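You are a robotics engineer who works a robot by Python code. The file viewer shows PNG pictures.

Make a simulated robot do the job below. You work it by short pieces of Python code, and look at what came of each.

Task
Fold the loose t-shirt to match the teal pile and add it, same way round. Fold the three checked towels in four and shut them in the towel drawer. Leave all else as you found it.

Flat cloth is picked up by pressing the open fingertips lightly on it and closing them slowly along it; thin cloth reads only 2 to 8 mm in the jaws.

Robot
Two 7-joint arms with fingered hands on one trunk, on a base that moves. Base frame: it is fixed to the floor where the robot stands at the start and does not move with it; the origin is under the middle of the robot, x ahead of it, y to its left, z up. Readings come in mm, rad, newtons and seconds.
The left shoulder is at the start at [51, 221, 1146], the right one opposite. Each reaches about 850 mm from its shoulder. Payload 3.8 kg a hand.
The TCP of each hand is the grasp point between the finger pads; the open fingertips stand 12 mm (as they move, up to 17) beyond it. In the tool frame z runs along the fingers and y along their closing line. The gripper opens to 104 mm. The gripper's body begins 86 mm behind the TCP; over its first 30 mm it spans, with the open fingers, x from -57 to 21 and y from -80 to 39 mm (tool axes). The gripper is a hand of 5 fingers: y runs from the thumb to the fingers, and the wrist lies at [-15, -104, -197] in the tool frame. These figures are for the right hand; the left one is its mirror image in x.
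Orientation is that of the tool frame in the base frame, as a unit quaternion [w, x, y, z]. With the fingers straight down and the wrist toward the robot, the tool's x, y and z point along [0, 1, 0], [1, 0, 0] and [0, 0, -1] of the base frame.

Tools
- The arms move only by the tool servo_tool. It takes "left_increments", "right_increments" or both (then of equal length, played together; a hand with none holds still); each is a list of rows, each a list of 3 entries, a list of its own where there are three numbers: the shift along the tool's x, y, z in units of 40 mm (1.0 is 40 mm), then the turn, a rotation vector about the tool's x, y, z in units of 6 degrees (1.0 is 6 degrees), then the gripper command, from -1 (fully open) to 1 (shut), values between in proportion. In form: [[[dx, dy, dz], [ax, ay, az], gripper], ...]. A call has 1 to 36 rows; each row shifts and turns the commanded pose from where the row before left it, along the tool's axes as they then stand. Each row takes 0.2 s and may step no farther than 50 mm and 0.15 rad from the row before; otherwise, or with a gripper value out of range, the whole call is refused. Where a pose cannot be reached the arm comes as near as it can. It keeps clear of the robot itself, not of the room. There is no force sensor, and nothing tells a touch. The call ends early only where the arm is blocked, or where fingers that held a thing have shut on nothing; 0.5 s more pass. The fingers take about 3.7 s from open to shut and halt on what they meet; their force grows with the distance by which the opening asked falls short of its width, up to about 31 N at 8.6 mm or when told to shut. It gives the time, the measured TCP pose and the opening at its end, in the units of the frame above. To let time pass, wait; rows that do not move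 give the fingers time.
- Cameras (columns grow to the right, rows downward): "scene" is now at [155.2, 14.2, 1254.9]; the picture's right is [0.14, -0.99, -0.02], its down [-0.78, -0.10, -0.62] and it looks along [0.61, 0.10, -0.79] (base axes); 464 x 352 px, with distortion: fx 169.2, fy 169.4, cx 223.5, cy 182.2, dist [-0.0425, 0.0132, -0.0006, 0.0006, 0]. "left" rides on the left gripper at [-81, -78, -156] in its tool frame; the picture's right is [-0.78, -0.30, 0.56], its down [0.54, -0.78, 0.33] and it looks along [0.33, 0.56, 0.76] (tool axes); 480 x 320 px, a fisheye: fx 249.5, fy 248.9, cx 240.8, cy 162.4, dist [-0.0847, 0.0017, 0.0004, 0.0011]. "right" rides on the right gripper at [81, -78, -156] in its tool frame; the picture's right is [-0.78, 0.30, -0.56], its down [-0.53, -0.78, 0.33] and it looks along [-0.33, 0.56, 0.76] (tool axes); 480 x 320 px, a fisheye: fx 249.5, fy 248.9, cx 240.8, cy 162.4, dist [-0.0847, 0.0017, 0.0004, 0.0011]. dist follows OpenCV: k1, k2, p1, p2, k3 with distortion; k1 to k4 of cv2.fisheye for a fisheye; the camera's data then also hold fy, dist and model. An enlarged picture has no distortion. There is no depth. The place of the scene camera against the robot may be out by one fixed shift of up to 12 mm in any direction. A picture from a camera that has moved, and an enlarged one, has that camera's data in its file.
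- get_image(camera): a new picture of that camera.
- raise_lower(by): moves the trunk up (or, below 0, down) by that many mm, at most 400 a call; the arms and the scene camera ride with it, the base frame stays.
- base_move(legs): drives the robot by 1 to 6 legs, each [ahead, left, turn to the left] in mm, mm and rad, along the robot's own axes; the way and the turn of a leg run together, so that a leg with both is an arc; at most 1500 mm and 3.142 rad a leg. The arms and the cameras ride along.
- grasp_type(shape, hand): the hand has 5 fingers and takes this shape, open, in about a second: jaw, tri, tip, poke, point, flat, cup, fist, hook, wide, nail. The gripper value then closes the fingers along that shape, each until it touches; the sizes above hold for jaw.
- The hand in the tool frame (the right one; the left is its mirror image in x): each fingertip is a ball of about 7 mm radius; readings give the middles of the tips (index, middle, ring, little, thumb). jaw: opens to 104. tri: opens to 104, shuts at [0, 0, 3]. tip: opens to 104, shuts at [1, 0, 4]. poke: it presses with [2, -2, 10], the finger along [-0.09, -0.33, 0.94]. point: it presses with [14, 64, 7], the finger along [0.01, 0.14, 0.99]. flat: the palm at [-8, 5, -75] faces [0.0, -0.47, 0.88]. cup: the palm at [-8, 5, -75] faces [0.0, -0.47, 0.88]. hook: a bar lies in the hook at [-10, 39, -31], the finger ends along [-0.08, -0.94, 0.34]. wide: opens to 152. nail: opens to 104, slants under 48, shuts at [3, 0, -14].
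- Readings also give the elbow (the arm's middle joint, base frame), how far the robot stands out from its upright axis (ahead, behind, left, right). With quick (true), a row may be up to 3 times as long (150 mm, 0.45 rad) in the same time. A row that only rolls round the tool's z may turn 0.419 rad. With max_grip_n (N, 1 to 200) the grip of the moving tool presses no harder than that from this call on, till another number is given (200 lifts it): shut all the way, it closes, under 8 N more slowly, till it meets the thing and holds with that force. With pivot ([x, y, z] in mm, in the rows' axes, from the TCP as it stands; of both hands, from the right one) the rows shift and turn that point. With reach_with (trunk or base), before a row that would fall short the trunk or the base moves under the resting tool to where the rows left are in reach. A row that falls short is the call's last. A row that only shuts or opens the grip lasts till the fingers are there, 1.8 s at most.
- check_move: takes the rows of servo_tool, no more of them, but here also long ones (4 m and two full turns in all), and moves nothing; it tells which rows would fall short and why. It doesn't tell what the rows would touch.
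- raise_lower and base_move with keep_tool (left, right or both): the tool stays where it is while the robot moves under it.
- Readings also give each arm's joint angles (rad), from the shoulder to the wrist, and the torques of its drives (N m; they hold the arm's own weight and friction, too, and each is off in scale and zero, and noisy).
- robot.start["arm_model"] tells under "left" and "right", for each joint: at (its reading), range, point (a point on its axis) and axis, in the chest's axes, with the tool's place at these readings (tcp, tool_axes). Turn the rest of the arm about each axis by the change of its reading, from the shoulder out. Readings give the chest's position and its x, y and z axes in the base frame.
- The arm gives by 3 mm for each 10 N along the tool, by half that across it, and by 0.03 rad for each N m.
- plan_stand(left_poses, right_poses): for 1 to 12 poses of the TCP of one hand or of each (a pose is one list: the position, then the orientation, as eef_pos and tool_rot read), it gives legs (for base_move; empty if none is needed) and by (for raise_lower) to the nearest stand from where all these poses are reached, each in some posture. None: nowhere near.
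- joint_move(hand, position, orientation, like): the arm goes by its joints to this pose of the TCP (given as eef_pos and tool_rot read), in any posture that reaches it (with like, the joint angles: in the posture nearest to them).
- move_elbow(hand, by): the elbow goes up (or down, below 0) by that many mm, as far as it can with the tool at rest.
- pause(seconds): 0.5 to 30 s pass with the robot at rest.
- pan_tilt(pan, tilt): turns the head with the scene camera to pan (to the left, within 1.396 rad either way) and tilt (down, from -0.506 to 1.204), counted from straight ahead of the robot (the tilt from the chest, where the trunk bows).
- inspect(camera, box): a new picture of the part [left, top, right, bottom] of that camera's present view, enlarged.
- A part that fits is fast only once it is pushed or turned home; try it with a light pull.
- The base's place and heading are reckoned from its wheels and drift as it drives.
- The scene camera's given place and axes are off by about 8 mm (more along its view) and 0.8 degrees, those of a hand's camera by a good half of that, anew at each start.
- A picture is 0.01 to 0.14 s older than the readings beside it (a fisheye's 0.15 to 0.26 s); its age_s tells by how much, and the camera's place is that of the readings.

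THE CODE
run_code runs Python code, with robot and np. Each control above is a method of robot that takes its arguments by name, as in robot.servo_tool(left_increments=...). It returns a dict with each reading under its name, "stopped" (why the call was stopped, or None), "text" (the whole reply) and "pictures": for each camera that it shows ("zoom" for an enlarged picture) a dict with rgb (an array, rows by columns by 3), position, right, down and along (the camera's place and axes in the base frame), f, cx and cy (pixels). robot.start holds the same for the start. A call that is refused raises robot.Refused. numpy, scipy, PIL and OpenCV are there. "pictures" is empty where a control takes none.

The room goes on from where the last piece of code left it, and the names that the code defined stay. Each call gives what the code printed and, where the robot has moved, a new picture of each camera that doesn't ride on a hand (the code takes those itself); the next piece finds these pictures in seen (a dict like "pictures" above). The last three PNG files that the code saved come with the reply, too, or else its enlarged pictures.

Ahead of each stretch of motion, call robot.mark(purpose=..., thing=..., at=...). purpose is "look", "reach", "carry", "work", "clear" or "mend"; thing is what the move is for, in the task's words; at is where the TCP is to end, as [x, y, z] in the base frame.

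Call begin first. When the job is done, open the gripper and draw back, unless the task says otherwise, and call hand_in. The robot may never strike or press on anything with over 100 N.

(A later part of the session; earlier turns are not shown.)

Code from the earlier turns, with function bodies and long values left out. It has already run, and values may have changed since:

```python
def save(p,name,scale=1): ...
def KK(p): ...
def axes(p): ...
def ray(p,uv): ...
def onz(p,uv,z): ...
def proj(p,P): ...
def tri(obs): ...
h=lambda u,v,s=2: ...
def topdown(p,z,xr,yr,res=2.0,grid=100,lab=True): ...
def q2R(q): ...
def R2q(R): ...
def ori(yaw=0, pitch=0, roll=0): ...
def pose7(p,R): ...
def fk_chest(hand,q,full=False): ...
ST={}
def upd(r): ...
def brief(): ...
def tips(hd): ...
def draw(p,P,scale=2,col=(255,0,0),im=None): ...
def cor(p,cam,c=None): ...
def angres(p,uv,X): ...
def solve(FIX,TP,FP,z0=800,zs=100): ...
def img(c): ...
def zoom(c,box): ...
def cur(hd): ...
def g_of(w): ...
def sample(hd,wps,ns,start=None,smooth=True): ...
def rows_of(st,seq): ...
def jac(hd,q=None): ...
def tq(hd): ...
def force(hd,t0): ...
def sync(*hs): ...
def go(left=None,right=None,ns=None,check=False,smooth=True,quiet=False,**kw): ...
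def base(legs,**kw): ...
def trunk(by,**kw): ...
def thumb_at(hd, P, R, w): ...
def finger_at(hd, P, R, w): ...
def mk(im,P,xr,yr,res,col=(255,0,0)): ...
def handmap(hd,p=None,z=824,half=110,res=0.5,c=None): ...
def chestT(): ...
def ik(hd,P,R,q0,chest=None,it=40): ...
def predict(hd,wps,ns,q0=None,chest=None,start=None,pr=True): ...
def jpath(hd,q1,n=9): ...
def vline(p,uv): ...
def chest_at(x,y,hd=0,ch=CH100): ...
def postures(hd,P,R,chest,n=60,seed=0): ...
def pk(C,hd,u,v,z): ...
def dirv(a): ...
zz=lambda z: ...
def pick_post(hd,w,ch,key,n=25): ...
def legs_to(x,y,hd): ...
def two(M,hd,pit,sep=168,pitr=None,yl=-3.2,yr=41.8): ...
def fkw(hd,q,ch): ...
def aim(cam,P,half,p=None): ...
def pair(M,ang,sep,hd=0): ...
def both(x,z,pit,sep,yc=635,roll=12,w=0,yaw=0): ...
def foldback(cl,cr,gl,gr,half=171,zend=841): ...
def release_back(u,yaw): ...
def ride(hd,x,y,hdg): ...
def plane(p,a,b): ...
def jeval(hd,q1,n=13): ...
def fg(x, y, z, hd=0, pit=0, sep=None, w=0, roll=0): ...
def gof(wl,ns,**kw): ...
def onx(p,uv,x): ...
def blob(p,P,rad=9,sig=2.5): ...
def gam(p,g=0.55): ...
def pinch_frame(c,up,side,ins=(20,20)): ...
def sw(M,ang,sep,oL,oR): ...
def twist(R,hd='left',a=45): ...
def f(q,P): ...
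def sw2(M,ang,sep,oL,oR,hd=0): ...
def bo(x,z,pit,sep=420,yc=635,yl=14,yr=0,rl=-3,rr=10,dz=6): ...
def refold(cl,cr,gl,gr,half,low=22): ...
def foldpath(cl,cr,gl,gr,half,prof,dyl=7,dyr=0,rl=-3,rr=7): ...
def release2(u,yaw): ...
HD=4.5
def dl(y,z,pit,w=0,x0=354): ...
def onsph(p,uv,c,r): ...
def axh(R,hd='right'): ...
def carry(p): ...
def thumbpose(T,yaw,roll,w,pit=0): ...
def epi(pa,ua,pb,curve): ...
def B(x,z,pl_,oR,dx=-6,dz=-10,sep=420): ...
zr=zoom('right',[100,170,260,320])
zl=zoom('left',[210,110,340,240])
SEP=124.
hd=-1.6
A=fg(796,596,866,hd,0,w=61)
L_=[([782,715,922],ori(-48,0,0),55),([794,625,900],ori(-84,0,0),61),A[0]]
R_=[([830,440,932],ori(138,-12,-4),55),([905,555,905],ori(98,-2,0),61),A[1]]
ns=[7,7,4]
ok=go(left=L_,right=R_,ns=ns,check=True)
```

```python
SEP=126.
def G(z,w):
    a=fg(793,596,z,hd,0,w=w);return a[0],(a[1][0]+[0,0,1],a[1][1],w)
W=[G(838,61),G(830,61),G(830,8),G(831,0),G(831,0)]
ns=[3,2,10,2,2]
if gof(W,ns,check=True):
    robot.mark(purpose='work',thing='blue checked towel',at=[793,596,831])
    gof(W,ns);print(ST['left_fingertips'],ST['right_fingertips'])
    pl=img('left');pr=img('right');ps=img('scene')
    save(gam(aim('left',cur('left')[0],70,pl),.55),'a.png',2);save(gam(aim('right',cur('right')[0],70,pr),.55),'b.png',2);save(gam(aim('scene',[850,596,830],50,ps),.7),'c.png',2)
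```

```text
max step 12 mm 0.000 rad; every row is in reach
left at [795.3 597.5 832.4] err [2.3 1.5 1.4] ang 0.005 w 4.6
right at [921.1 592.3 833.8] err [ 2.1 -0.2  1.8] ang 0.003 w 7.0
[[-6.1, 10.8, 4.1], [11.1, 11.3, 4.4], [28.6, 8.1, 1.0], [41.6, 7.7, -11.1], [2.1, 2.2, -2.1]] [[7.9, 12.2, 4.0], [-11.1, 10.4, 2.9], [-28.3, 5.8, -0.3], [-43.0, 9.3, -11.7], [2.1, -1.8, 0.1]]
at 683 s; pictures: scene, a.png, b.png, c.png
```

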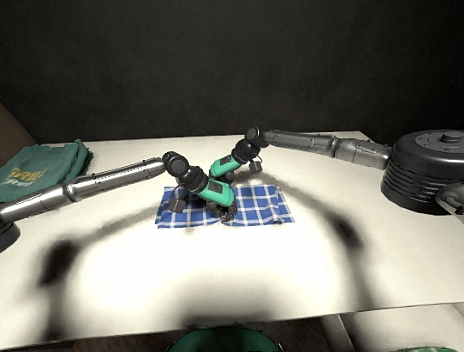

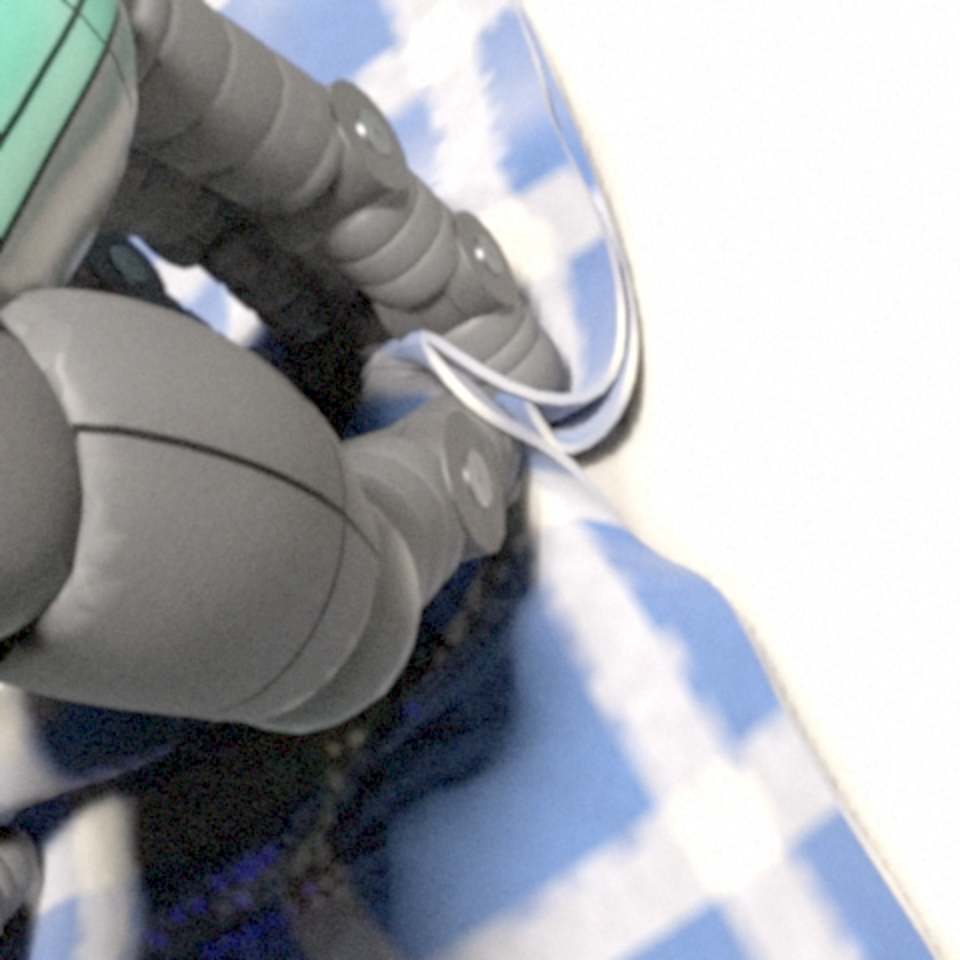

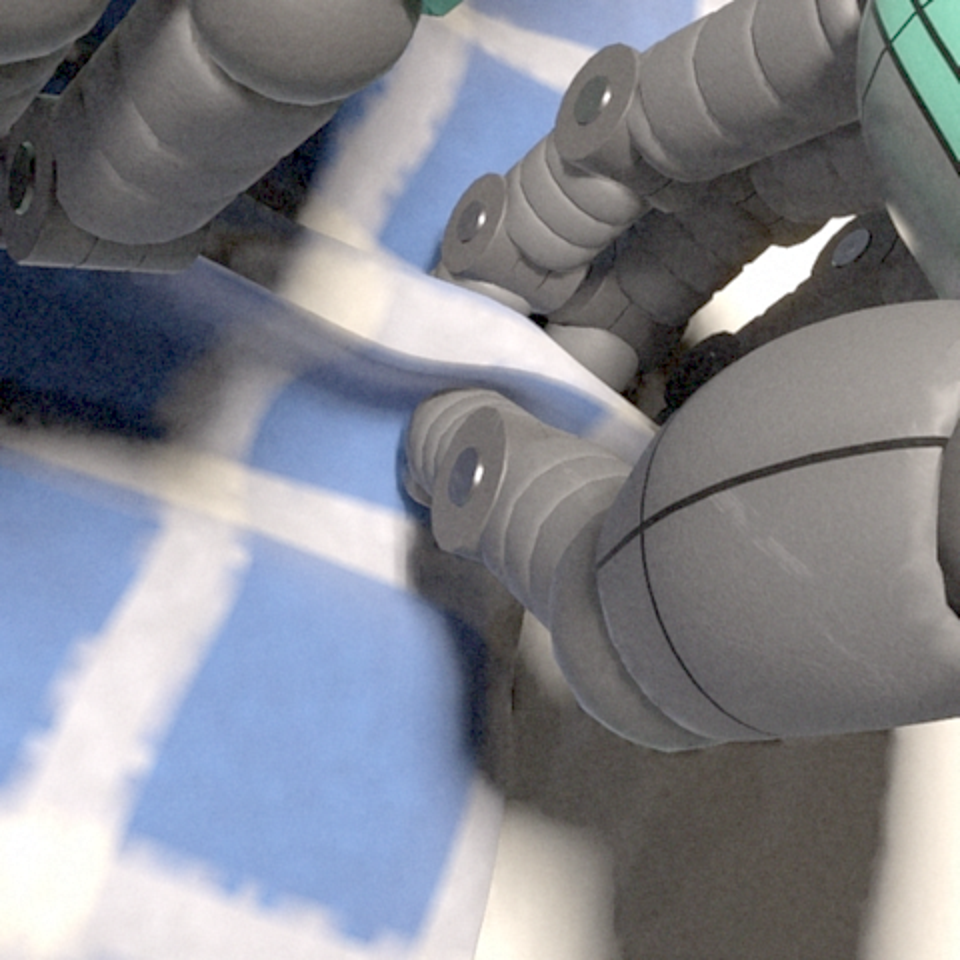

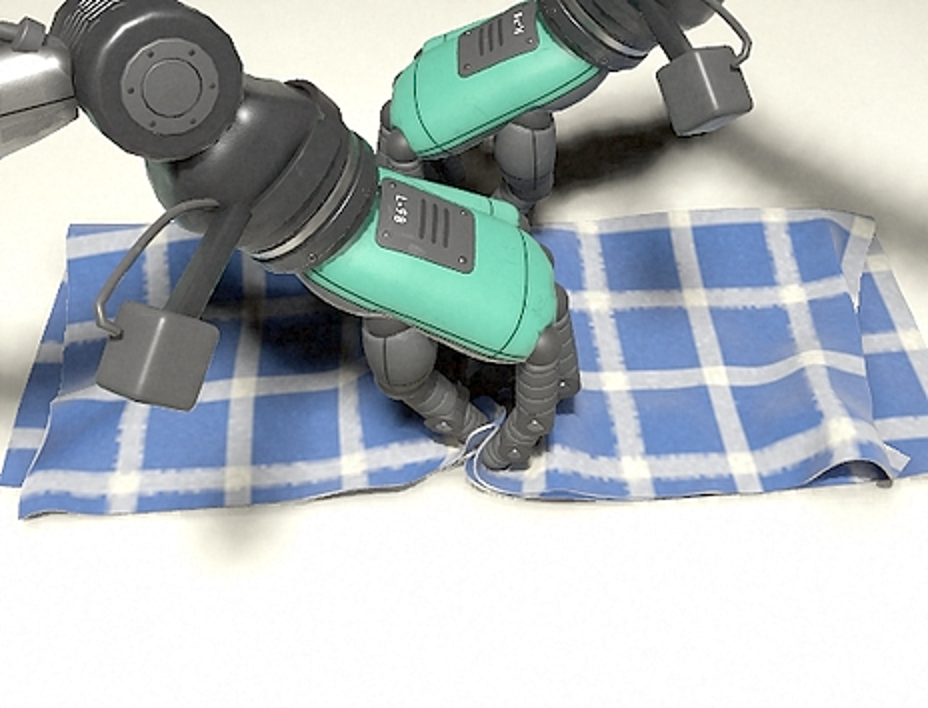

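```python
SEP=122.
W=[fg(794,596,858,hd,0),fg(792,596,900,hd,0)]
if gof(W,[4,3],check=True):
    robot.mark(purpose='carry',thing='blue checked towel',at=[757,597,1090])
    gof(W,[4,3]);print(ST['left_fingertips'],ST['right_fingertips'])
    pl=img('left');ps=img('scene')
    save(gam(aim('left',cur('left')[0],70,pl),.55),'a.png',2);save(gam(aim('scene',[830,596,860],55,ps),.7),'c.png',2)
```

```text
max step 17 mm 0.000 rad; every row is in reach
left at [795.1 598.5 900.7] err [3.1 2.5 0.7] ang 0.008 w 2.9
right at [914.4 592.5 898.5] err [ 0.4 -0.1 -1.5] ang 0.002 w 3.4
[[-7.3, 10.9, 3.8], [11.3, 12.8, 4.5], [28.0, 5.6, 1.2], [41.9, 5.6, -12.3], [2.2, 2.0, -0.7]] [[3.8, 11.6, 3.5], [-12.1, 11.3, 3.9], [-27.8, 4.9, 0.1], [-43.4, 7.0, -12.4], [-2.1, 1.1, -0.5]]
at 689 s; pictures: scene, a.png, c.png
```

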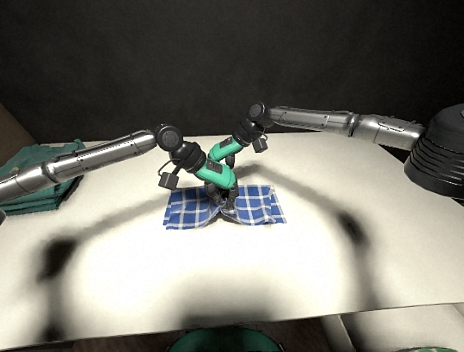

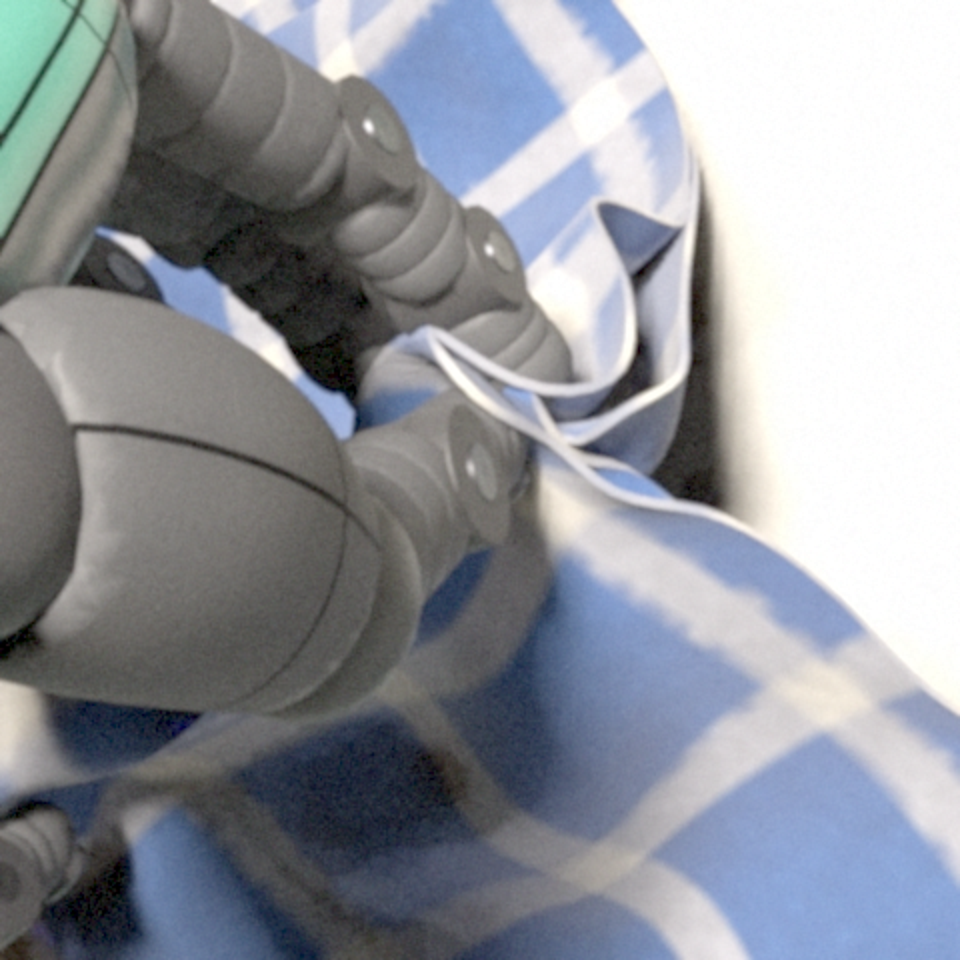

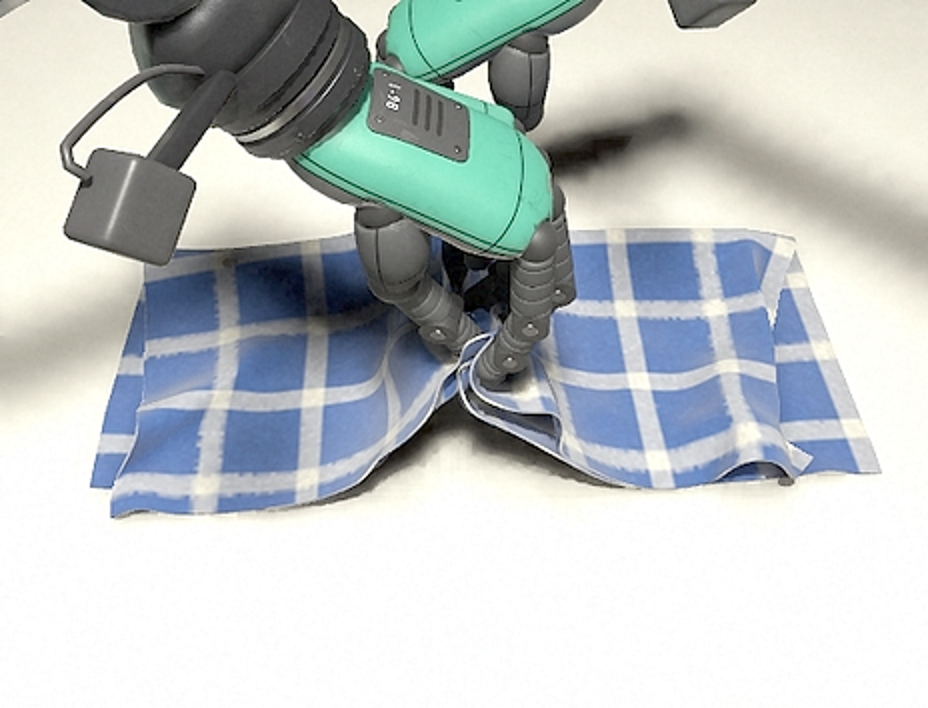

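```python
SEP=121.
W=[fg(785,596,965,hd,0),fg(770,597,1040,-0.5,0),fg(757,597,1090,0,0)]
if gof(W,[4,4,4],check=True):
    gof(W,[4,4,4]);upd(robot.pan_tilt(pan=0,tilt=0.8));print(ST['left_fingertips'],ST['right_fingertips'])
    pl=img('left');pr=img('right');ps=img('scene')
    save(np.vstack([gam(pl,.6),gam(pr,.6)]),'a.png',2);save(gam(aim('scene',[800,596,980],70,ps),.7),'c.png',2);brief()
```

```text
max step 20 mm 0.005 rad; every row is in reach
left at [ 759.4  598.8 1090.3] err [2.4 1.8 0.3] ang 0.006 w 2.9
right at [ 878.6  597.4 1089.3] err [ 0.6  0.4 -0.7] ang 0.004 w 2.9
[[-7.3, 10.9, 3.8], [11.3, 12.8, 4.5], [28.0, 5.6, 1.2], [41.9, 5.6, -12.3], [2.2, 2.0, -0.7]] [[8.3, 11.0, 4.0], [-11.7, 11.5, 4.9], [-27.6, 4.1, 0.3], [-43.1, 5.7, -11.5], [-1.4, 1.1, -1.5]]
left [ 759.3  598.8 1090.4] ypr [-90.3  -0.1  -0. ] w 2.9 elb [641.9, 980.0, 1171.1] q [1.749, 0.681, -1.215, 1.868, 1.936, -1.318, -0.342]
right [ 878.5  597.6 1089.5] ypr [90.  -0.2 -0.1] w 2.9 elb [652.9, 272.1, 1245.1] q [2.079, 0.461, -1.723, 1.307, 2.332, -1.201, -0.801]
t 693.1 base [346.6, 597.4, -0.001] chest [357.6, 597.8, 1155.6] [0.9905, -0.0043, -0.1373] trunk [-226.0, 230.0] out [600.0, 360.0, 460.0, 400.0]
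at 694 s; pictures: scene, a.png, c.png
```

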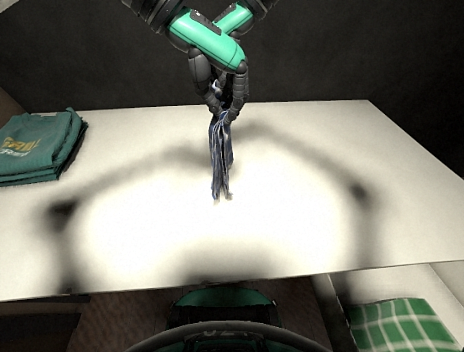

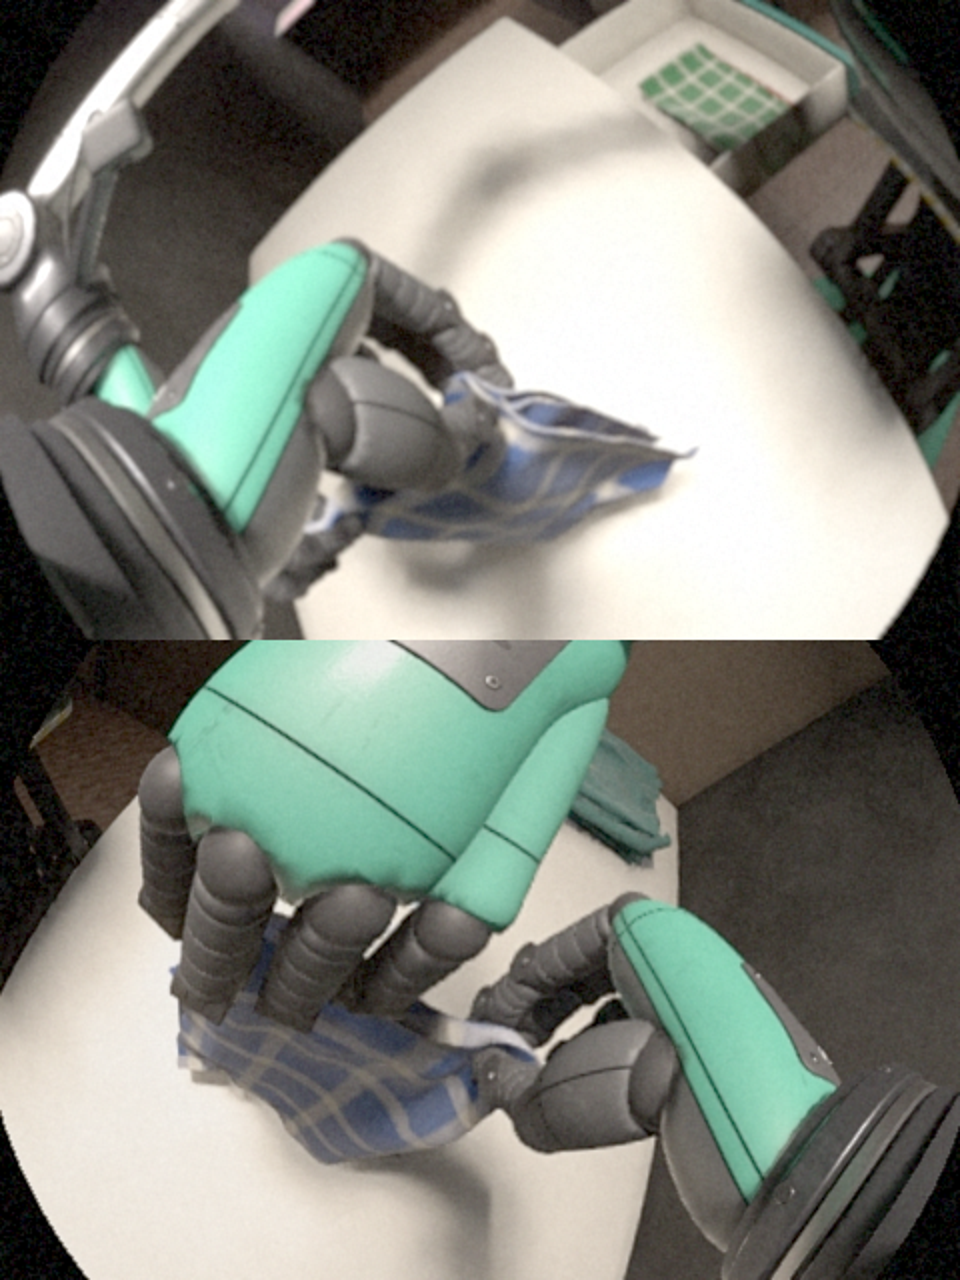

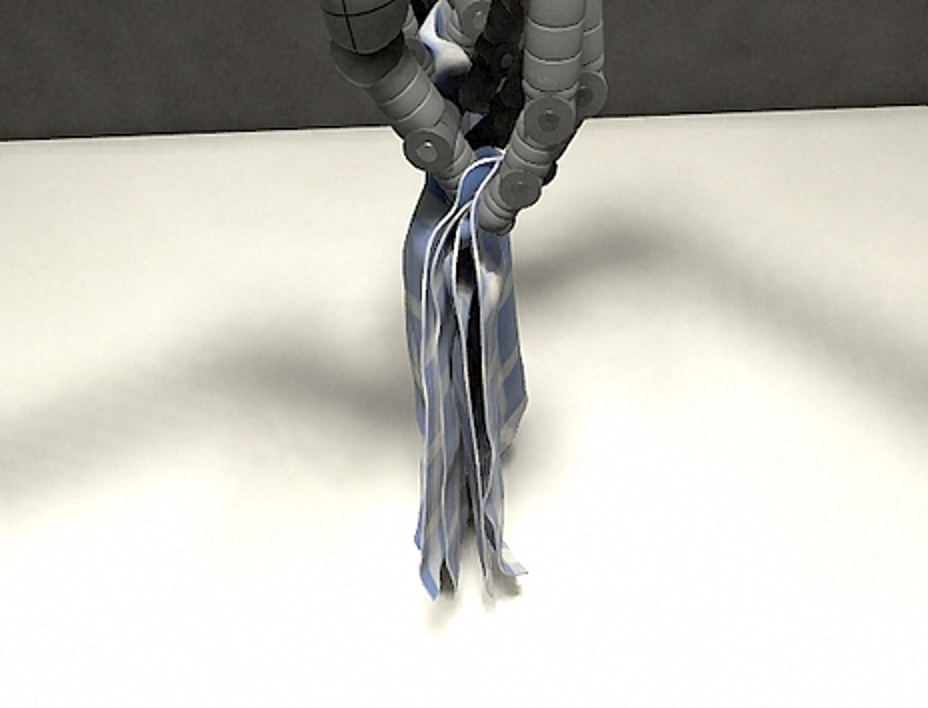

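```python
robot.mark(purpose='carry',thing='blue checked towel',at=[362,162,1090])
r=base([[-342,-18,0],[-55,-417,0]]);print(r.get('stopped'));brief();print(ST['left_fingertips'],ST['right_fingertips'])
ps=img('scene');zs=zoom('scene',[110,130,370,330]);save(gam(zs,.7),'a.png',2);save(topdown(ps,680,(200,620),(-150,380),0.6,50),'b.png');pl=img('left');pr=img('right');save(np.vstack([gam(pl,.6),gam(pr,.6)]),'c.png',2)
```

```text
None
left [ 348.6  165.6 1089.9] ypr [-90.9  -0.3  -0.1] w 2.9 elb [235.0, 551.1, 1169.9] q [1.749, 0.682, -1.216, 1.868, 1.936, -1.318, -0.344]
right [ 468.   163.1 1089.2] ypr [89.4  0.  -0.1] w 2.9 elb [239.0, -158.0, 1244.9] q [2.077, 0.461, -1.723, 1.307, 2.332, -1.201, -0.801]
t 698.4 base [-61.1, 173.0, -0.013] chest [-52.9, 168.5, 1155.7] [0.9904, -0.0142, -0.1377] trunk [-228.0, 228.0] out [600.0, 380.0, 450.0, 400.0]
[[-7.3, 10.9, 3.8], [11.3, 12.8, 4.5], [28.0, 5.6, 1.2], [41.9, 5.6, -12.3], [2.2, 2.0, -0.7]] [[8.3, 11.0, 4.0], [-11.7, 11.5, 4.9], [-27.6, 4.1, 0.3], [-43.1, 5.7, -11.5], [-1.4, 1.1, -1.5]]
at 700 s; pictures: scene, a.png, b.png, c.png
```

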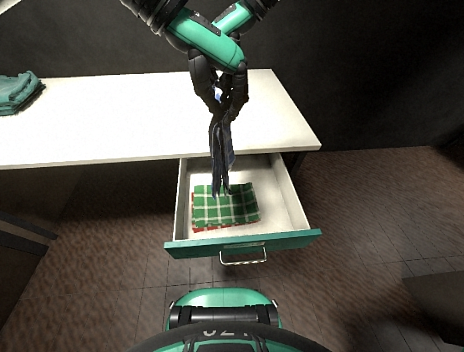

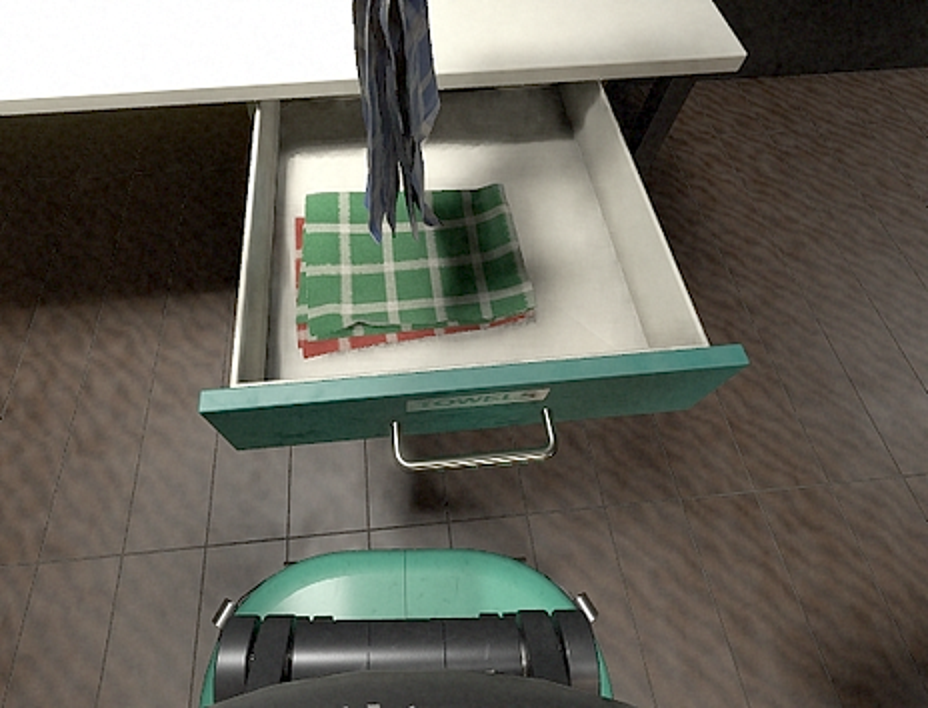

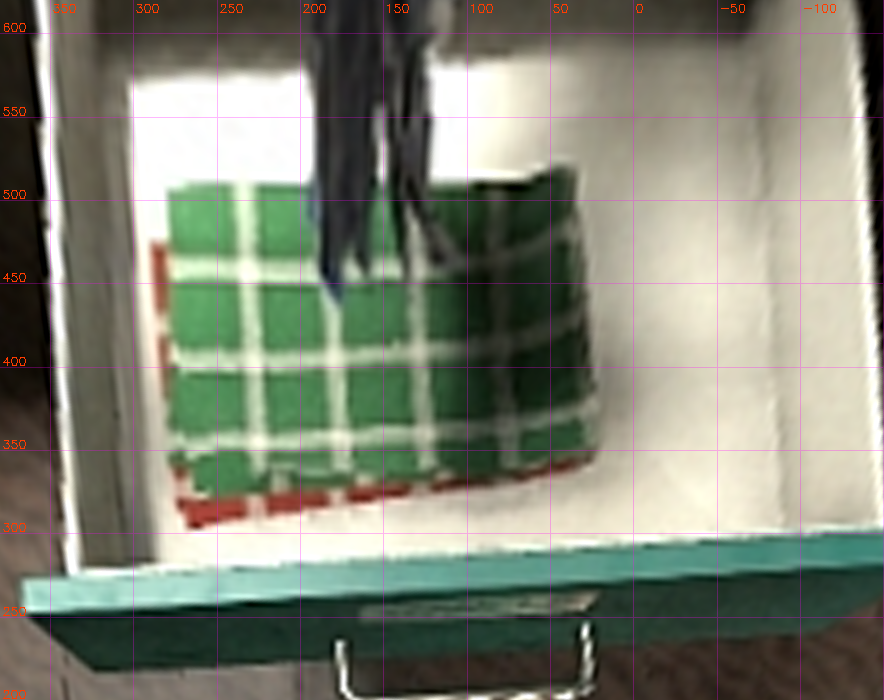

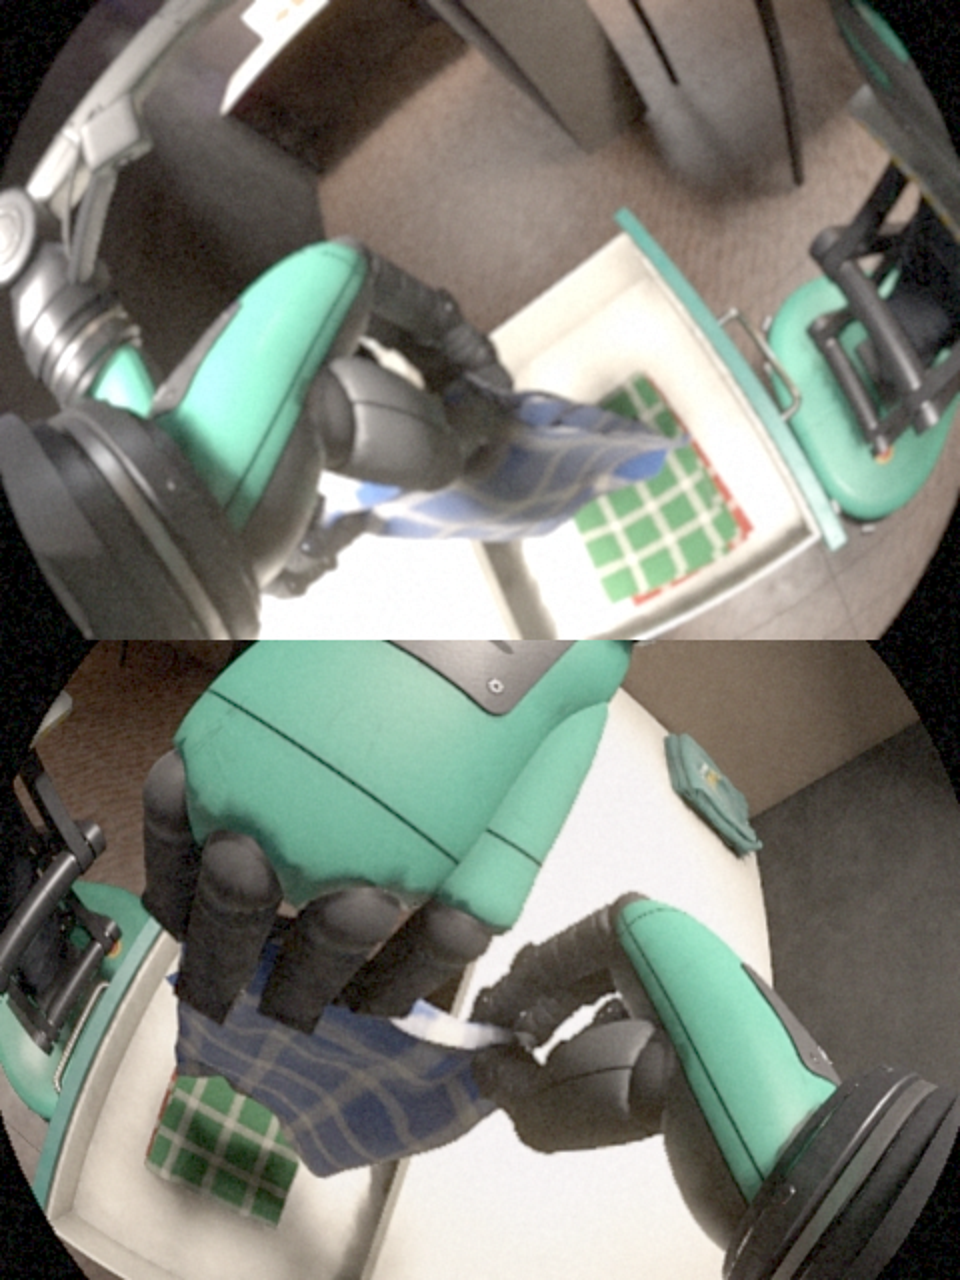

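```python
print('table edge',onz(zs,[h(100,94),h(330,79),h(600,62),h(745,53)],821).round())
print('left wall top',onz(zs,[h(262,104),h(238,385)],768).round(),'right',onz(zs,[h(600,82),h(702,346)],768).round())
HD=3.8
def D(y,z,p,w=0): return dl(y,z,p,w,x0=355)
W=[D(255,1004,0),D(280,936,0),D(245,905,4),D(188,855,8),D(118,789,11),D(62,735,12),D(42,715,12)]
ns=[5,4,3,3,4,4,3]
predict('left',[w[0] for w in W],ns);predict('right',[w[1] for w in W],ns);ok=gof(W,ns,check=True)
```

```text
table edge [[ 543.  482.  821.]
 [ 561.  239.  821.]
 [ 582.  -64.  821.]
 [ 594. -235.  821.]]
left wall top [[577. 324. 768.]
 [248. 306. 768.]] right [[605. -85. 768.]
 [271. -98. 768.]]
left [ 345.  255. 1004.] e 0 0.00 elb [ 166.  623. 1134.] wr [ 353.  360. 1201.] [ 1.55  1.03 -1.24  2.07  1.89 -1.2  -0.49]
left [343. 280. 936.] e 0 0.00 elb [ 141.  638. 1116.] wr [ 351.  385. 1133.] [ 1.42  1.13 -1.31  2.1   1.82 -1.08 -0.62]
left [345. 245. 905.] e 0 0.00 elb [ 175.  612. 1104.] wr [ 354.  336. 1109.] [ 1.42  0.98 -1.38  2.06  1.67 -1.08 -0.48]
left [349. 188. 855.] e 0 0.00 elb [ 217.  561. 1083.] wr [ 359.  265. 1065.] [ 1.4   0.74 -1.48  1.95  1.48 -1.06 -0.34]
left [354. 118. 789.] e 0 0.00 elb [ 248.  488. 1053.] wr [ 364.  184. 1003.] [ 1.34  0.46 -1.58  1.71  1.33 -1.01 -0.25]
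left [358.  62. 735.] e 0 0.00 elb [ 253.  423. 1027.] wr [368. 124. 950.] [ 1.27  0.23 -1.63  1.45  1.27 -0.94 -0.26]
left [359.  42. 715.] e 0 0.00 elb [ 251.  398. 1017.] wr [370. 104. 930.] [ 1.24  0.14 -1.64  1.34  1.27 -0.92 -0.29]
right [ 465.  263. 1004.] e 0 0.00 elb [ 269.  -87. 1208.] wr [ 487.  160. 1201.] [ 1.93  0.2  -1.76  1.17  2.29 -1.05 -0.84]
right [464. 288. 936.] e 0 0.00 elb [ 275.  -65. 1176.] wr [ 485.  185. 1133.] [ 1.82  0.12 -1.81  1.13  2.25 -0.95 -0.87]
right [466. 253. 905.] e 0 0.00 elb [ 272. -105. 1153.] wr [ 489.  136. 1094.] [ 1.74  0.26 -1.79  1.22  2.26 -0.89 -0.97]
right [470. 196. 855.] e 0 0.00 elb [ 258. -150. 1117.] wr [ 493.   66. 1036.] [ 1.61  0.42 -1.77  1.26  2.29 -0.86 -1.16]
right [475. 126. 789.] e 0 0.00 elb [ 238. -179. 1075.] wr [499. -13. 963.] [ 1.44  0.53 -1.71  1.17  2.35 -0.91 -1.43]
right [478.  70. 735.] e 0 0.00 elb [ 225. -182. 1046.] wr [503. -72. 906.] [ 1.32  0.54 -1.66  0.99  2.41 -0.99 -1.66]
right [480.  50. 715.] e 0 0.00 elb [ 223. -178. 1035.] wr [504. -92. 886.] [ 1.28  0.53 -1.65  0.89  2.43 -1.03 -1.74]
max step 32 mm 0.023 rad; every row is in reach
at 702 s; pictures: scene
```

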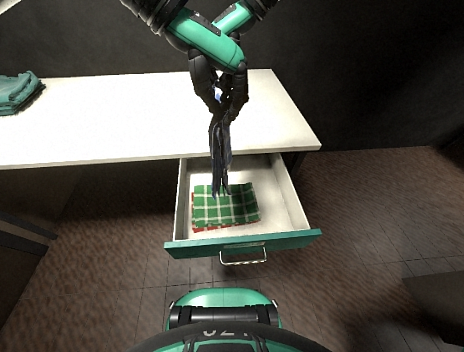

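```python
robot.mark(purpose='carry',thing='blue checked towel',at=[359,42,715])
gof(W,ns);print(ST['left_fingertips'],ST['right_fingertips'])
ps=img('scene');zs=zoom('scene',[165,150,305,256]);save(gam(zs,.7),'a.png',2);save(topdown(zs,690,(250,580),(-100,350),0.5,50),'b.png');pl=img('left');pr=img('right');save(np.vstack([gam(pl,.6),gam(pr,.6)]),'c.png',2)
```

```text
left at [360.2  43.7 715.4] err [1.3 1.7 0.4] ang 0.004 w 2.9
right at [478.   51.7 715.5] err [-1.6  1.7  0.5] ang 0.007 w 2.9
[[-7.3, 10.9, 3.8], [11.3, 12.8, 4.5], [27.9, 5.4, 1.2], [41.9, 5.6, -12.3], [2.2, 2.0, -0.7]] [[8.3, 11.0, 4.0], [-11.7, 11.5, 4.9], [-27.6, 4.1, 0.3], [-43.1, 5.7, -11.5], [-1.4, 1.1, -1.5]]
at 707 s; pictures: scene, a.png, b.png, c.png
```

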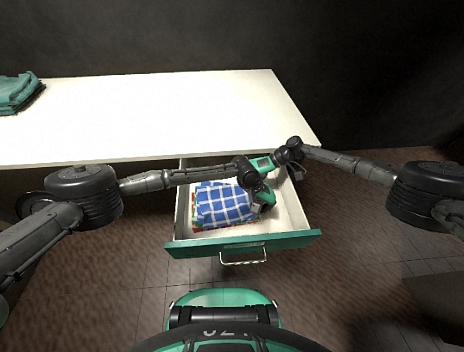

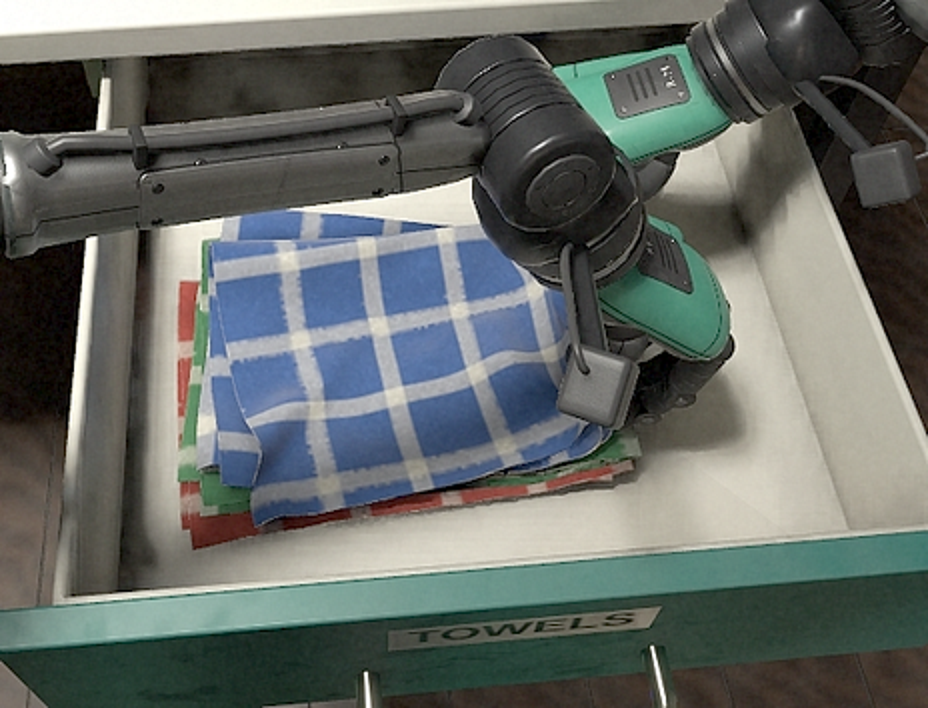

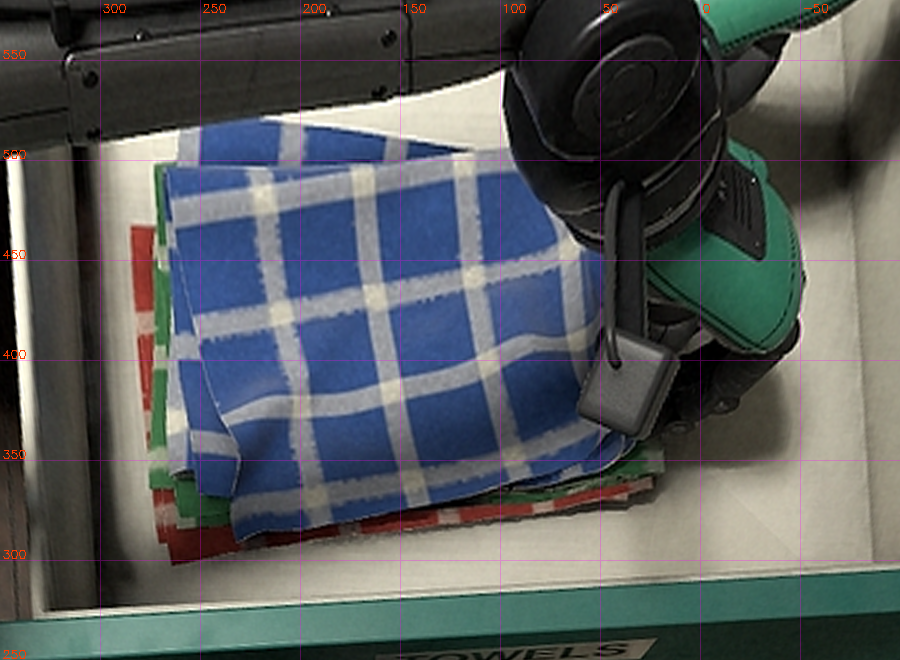

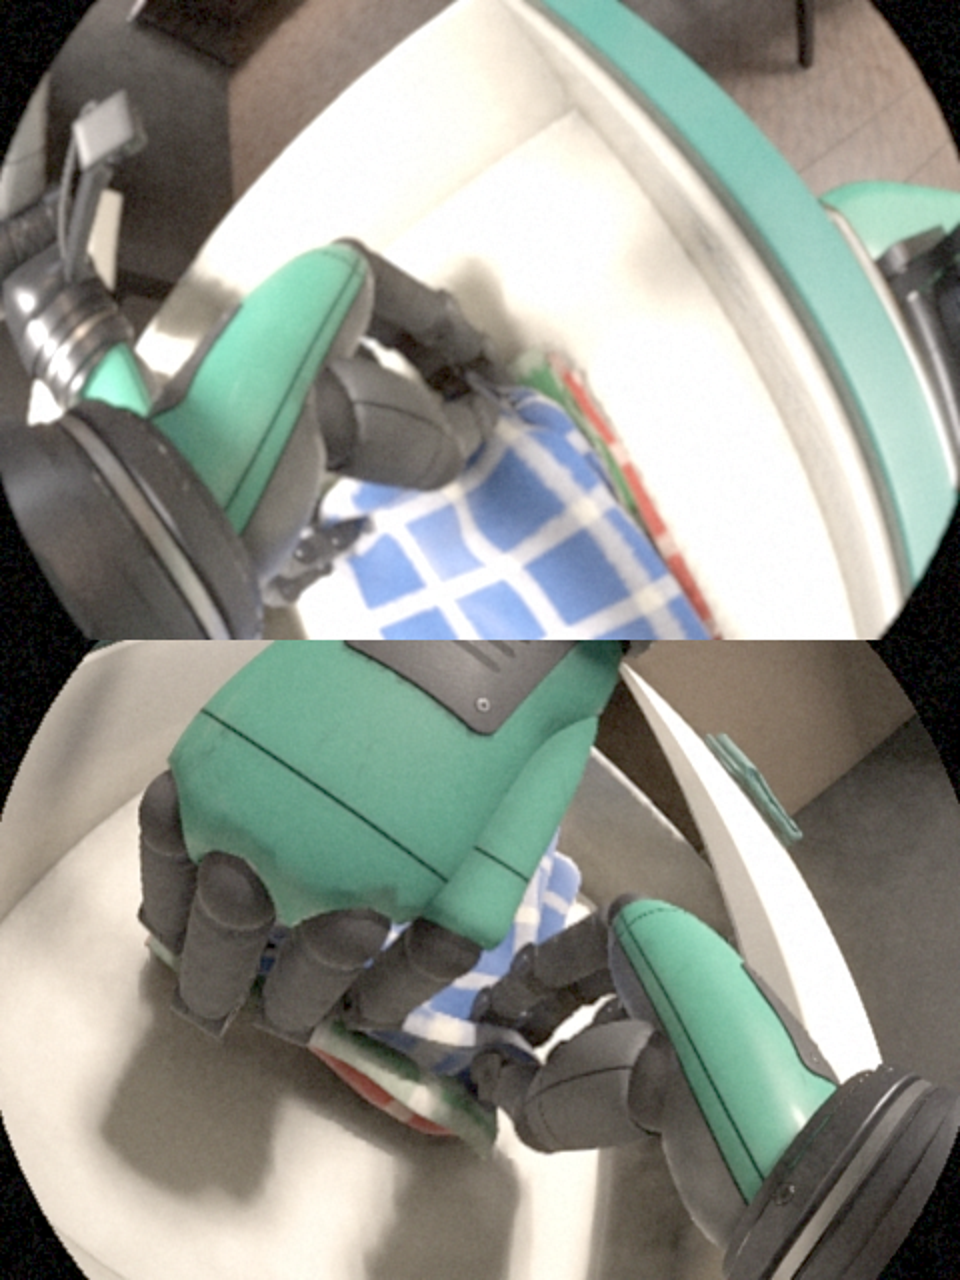

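```python
W=[D(32,715,12,24),D(10,723,6,30),D(18,850,0,36)]
WL=[w[0] for w in W]+[([370,220,915],ori(-55,3,0),36),([380,400,930],ori(-22,5,0),36)]
WR=[w[1] for w in W]+[([440,-50,895],ori(68,10,0),24),([370,-90,900],ori(40,24,0),10)]
ns=[5,3,5,6,6]
predict('left',WL,ns);predict('right',WR,ns);ok=go(left=WL,right=WR,ns=ns,check=True)
if ok:
    robot.mark(purpose='clear',thing='blue checked towel',at=[380,400,930])
    go(left=WL,right=WR,ns=ns)
    ps=img('scene');zs=zoom('scene',[165,150,305,256]);save(gam(zs,.7),'a.png',2);save(topdown(zs,692,(250,580),(-100,350),0.5,50),'b.png');pl=img('left');pr=img('right');save(np.vstack([gam(pl,.7),gam(pr,.7)]),'c.png',2);brief()
```

```text
left [360.  32. 715.] e 0 0.00 elb [ 249.  388. 1014.] wr [370.  94. 930.] [ 1.23  0.1  -1.62  1.28  1.26 -0.93 -0.3 ]
left [361.  10. 723.] e 0 0.00 elb [ 246.  389. 1008.] wr [370.  94. 930.] [ 1.2   0.1  -1.59  1.29  1.27 -0.85 -0.33]
left [360.  18. 850.] e 0 0.00 elb [ 262.  435. 1050.] wr [ 368.  123. 1047.] [ 1.34  0.26 -1.46  1.59  1.35 -0.96 -0.22]
left [370. 220. 915.] e 0 0.00 elb [ 169.  617. 1092.] wr [ 317.  322. 1107.] [ 1.35  0.98 -1.33  2.19  1.19 -0.96  0.29]
left [380. 400. 930.] e 0 0.00 elb [  33.  683. 1143.] wr [ 273.  459. 1117.] [ 1.29  1.53 -1.27  2.36  1.08 -0.86  0.62]
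right [480.  40. 715.] e 0 0.00 elb [ 220. -177. 1034.] wr [ 505. -102.  886.] [ 1.26  0.54 -1.62  0.87  2.41 -1.07 -1.76]
right [482.  18. 723.] e 0 0.00 elb [ 220. -190. 1051.] wr [ 505. -105.  908.] [ 1.32  0.59 -1.68  0.95  2.33 -1.04 -1.67]
right [481.  26. 850.] e 0 0.00 elb [ 218. -223. 1125.] wr [ 503.  -77. 1047.] [ 1.62  0.72 -1.75  1.29  2.21 -1.08 -1.31]
right [440. -50. 895.] e 0 0.00 elb [ 109. -314. 1140.] wr [ 402. -183. 1071.] [ 1.67  1.21 -1.74  1.73  2.21 -0.79 -1.02]
right [370. -90. 900.] e 0 0.00 elb [ -39. -342. 1146.] wr [ 245. -214. 1038.] [ 1.58  1.72 -1.83  2.22  2.03 -0.25 -0.76]
max step 45 mm 0.096 rad; every row is in reach
left at [379.4 401.8 929.5] err [-0.6  1.8 -0.5] ang 0.005 w 34.3
right at [369.5 -87.6 901.4] err [-0.5  2.4  1.4] ang 0.005 w 10.1
left [379.4 401.8 929.5] ypr [-22.1   5.1  -0.2] w 34.3 elb [29.9, 683.0, 1143.1] q [1.274, 1.546, -1.248, 2.36, 1.094, -0.853, 0.604]
right [369.5 -87.6 901.4] ypr [40.2 24.1 -0.3] w 10.1 elb [-40.0, -341.8, 1143.9] q [1.593, 1.73, -1.833, 2.236, 1.988, -0.255, -0.716]
t 713.6 base [-65.6, 172.0, -0.011] chest [-52.8, 172.0, 1154.6] [0.9903, -0.0147, -0.1383] trunk [-228.0, 228.0] out [500.0, 380.0, 580.0, 580.0]
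at 714 s; pictures: scene, a.png, b.png, c.png
```

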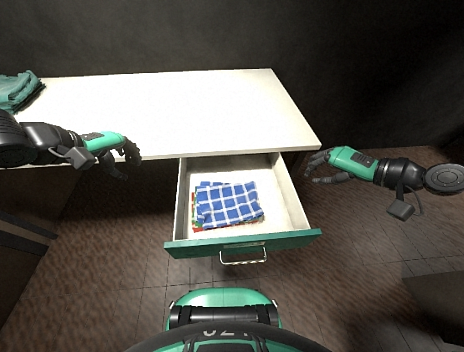

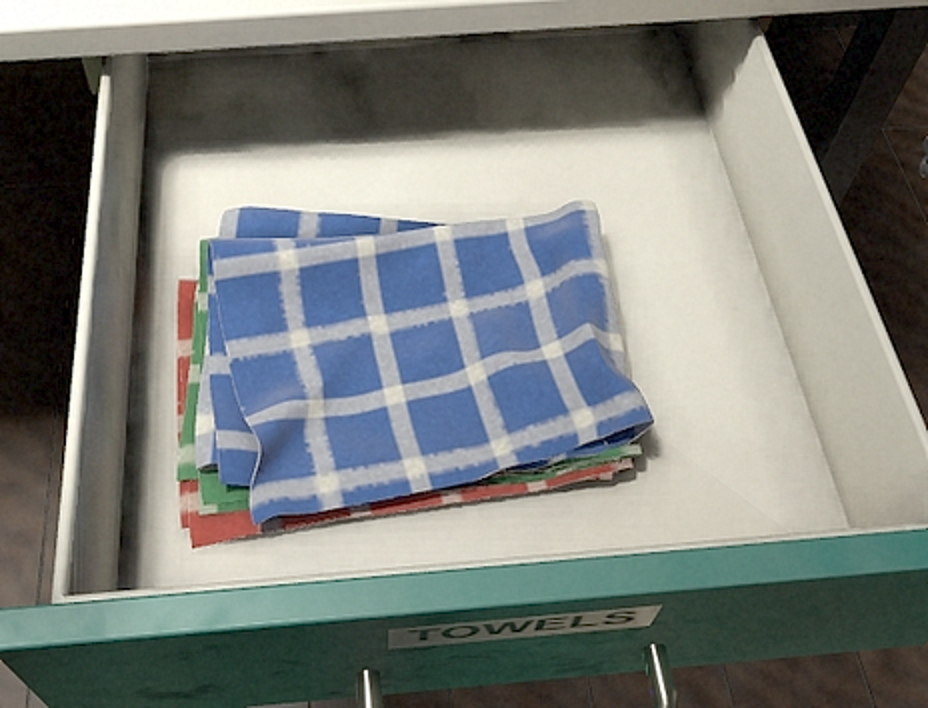

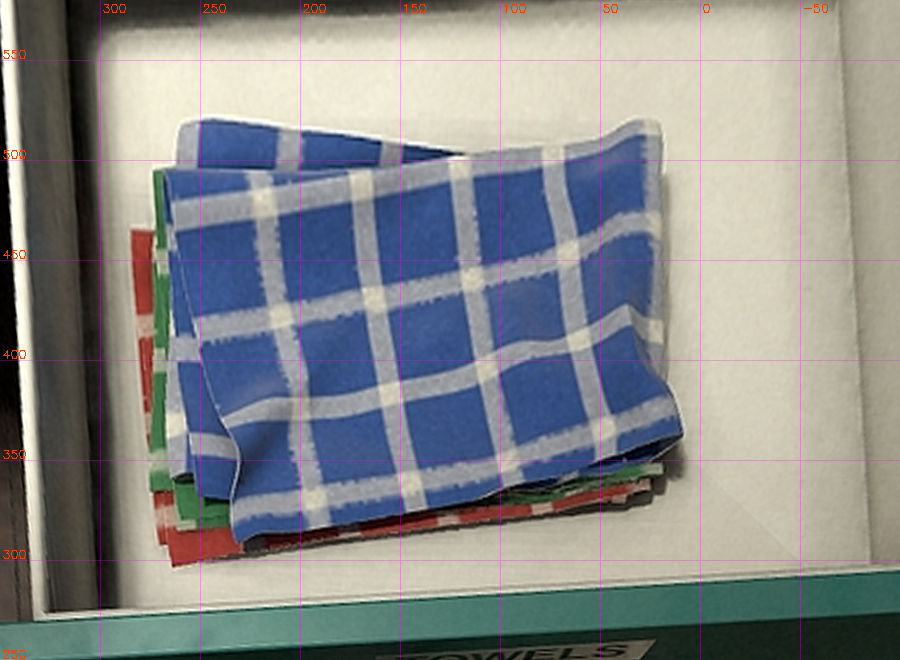

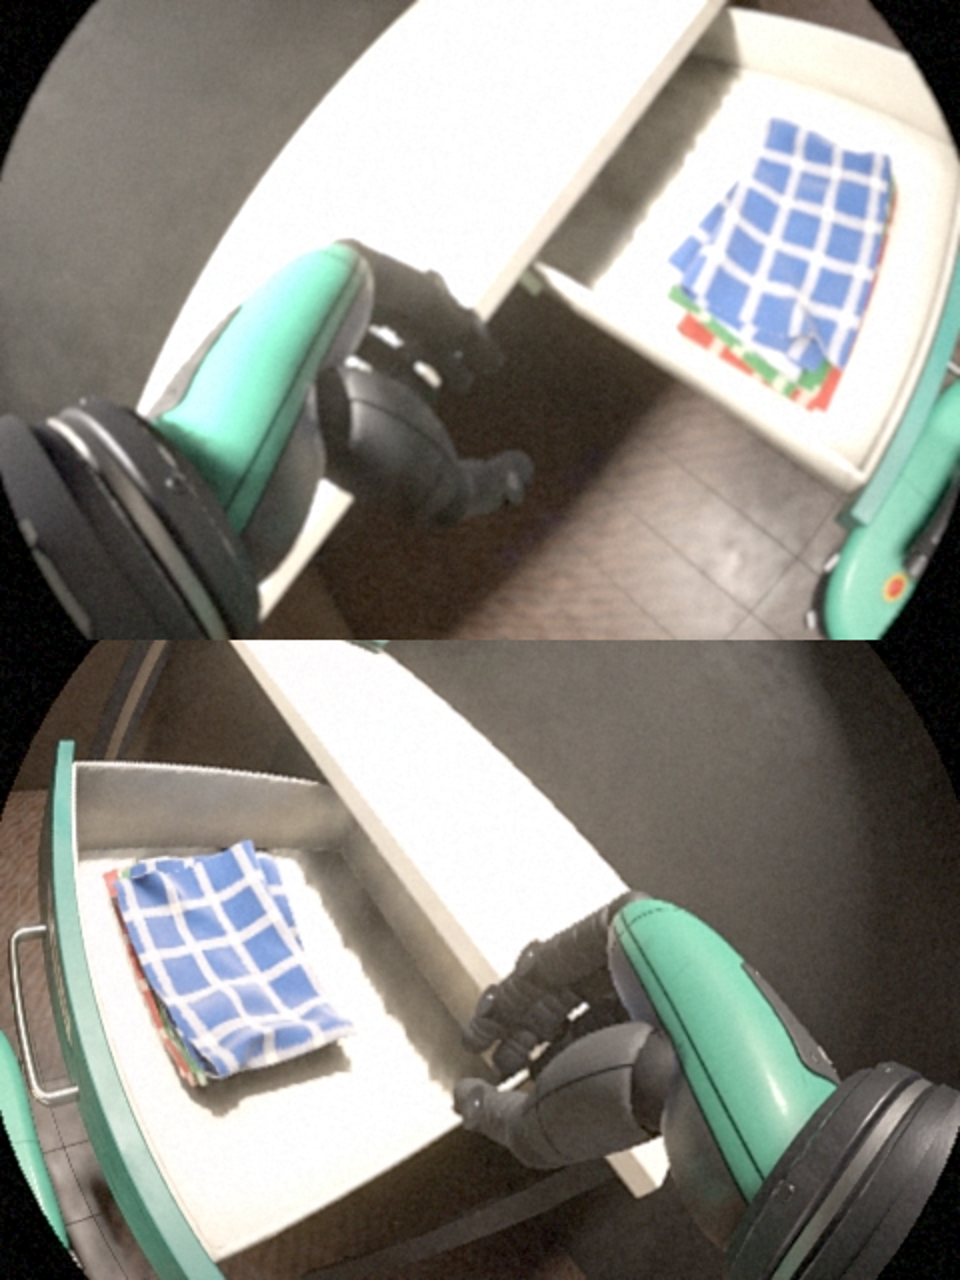

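```python
zs=zoom('scene',[150,130,340,274]);save(gam(zs,.7),'a.png',2)
zr=zoom('right',[0,30,200,320]);save(gam(zr,.7),'b.png',2)
```

```text
at 714 s; pictures: a.png, b.png
```

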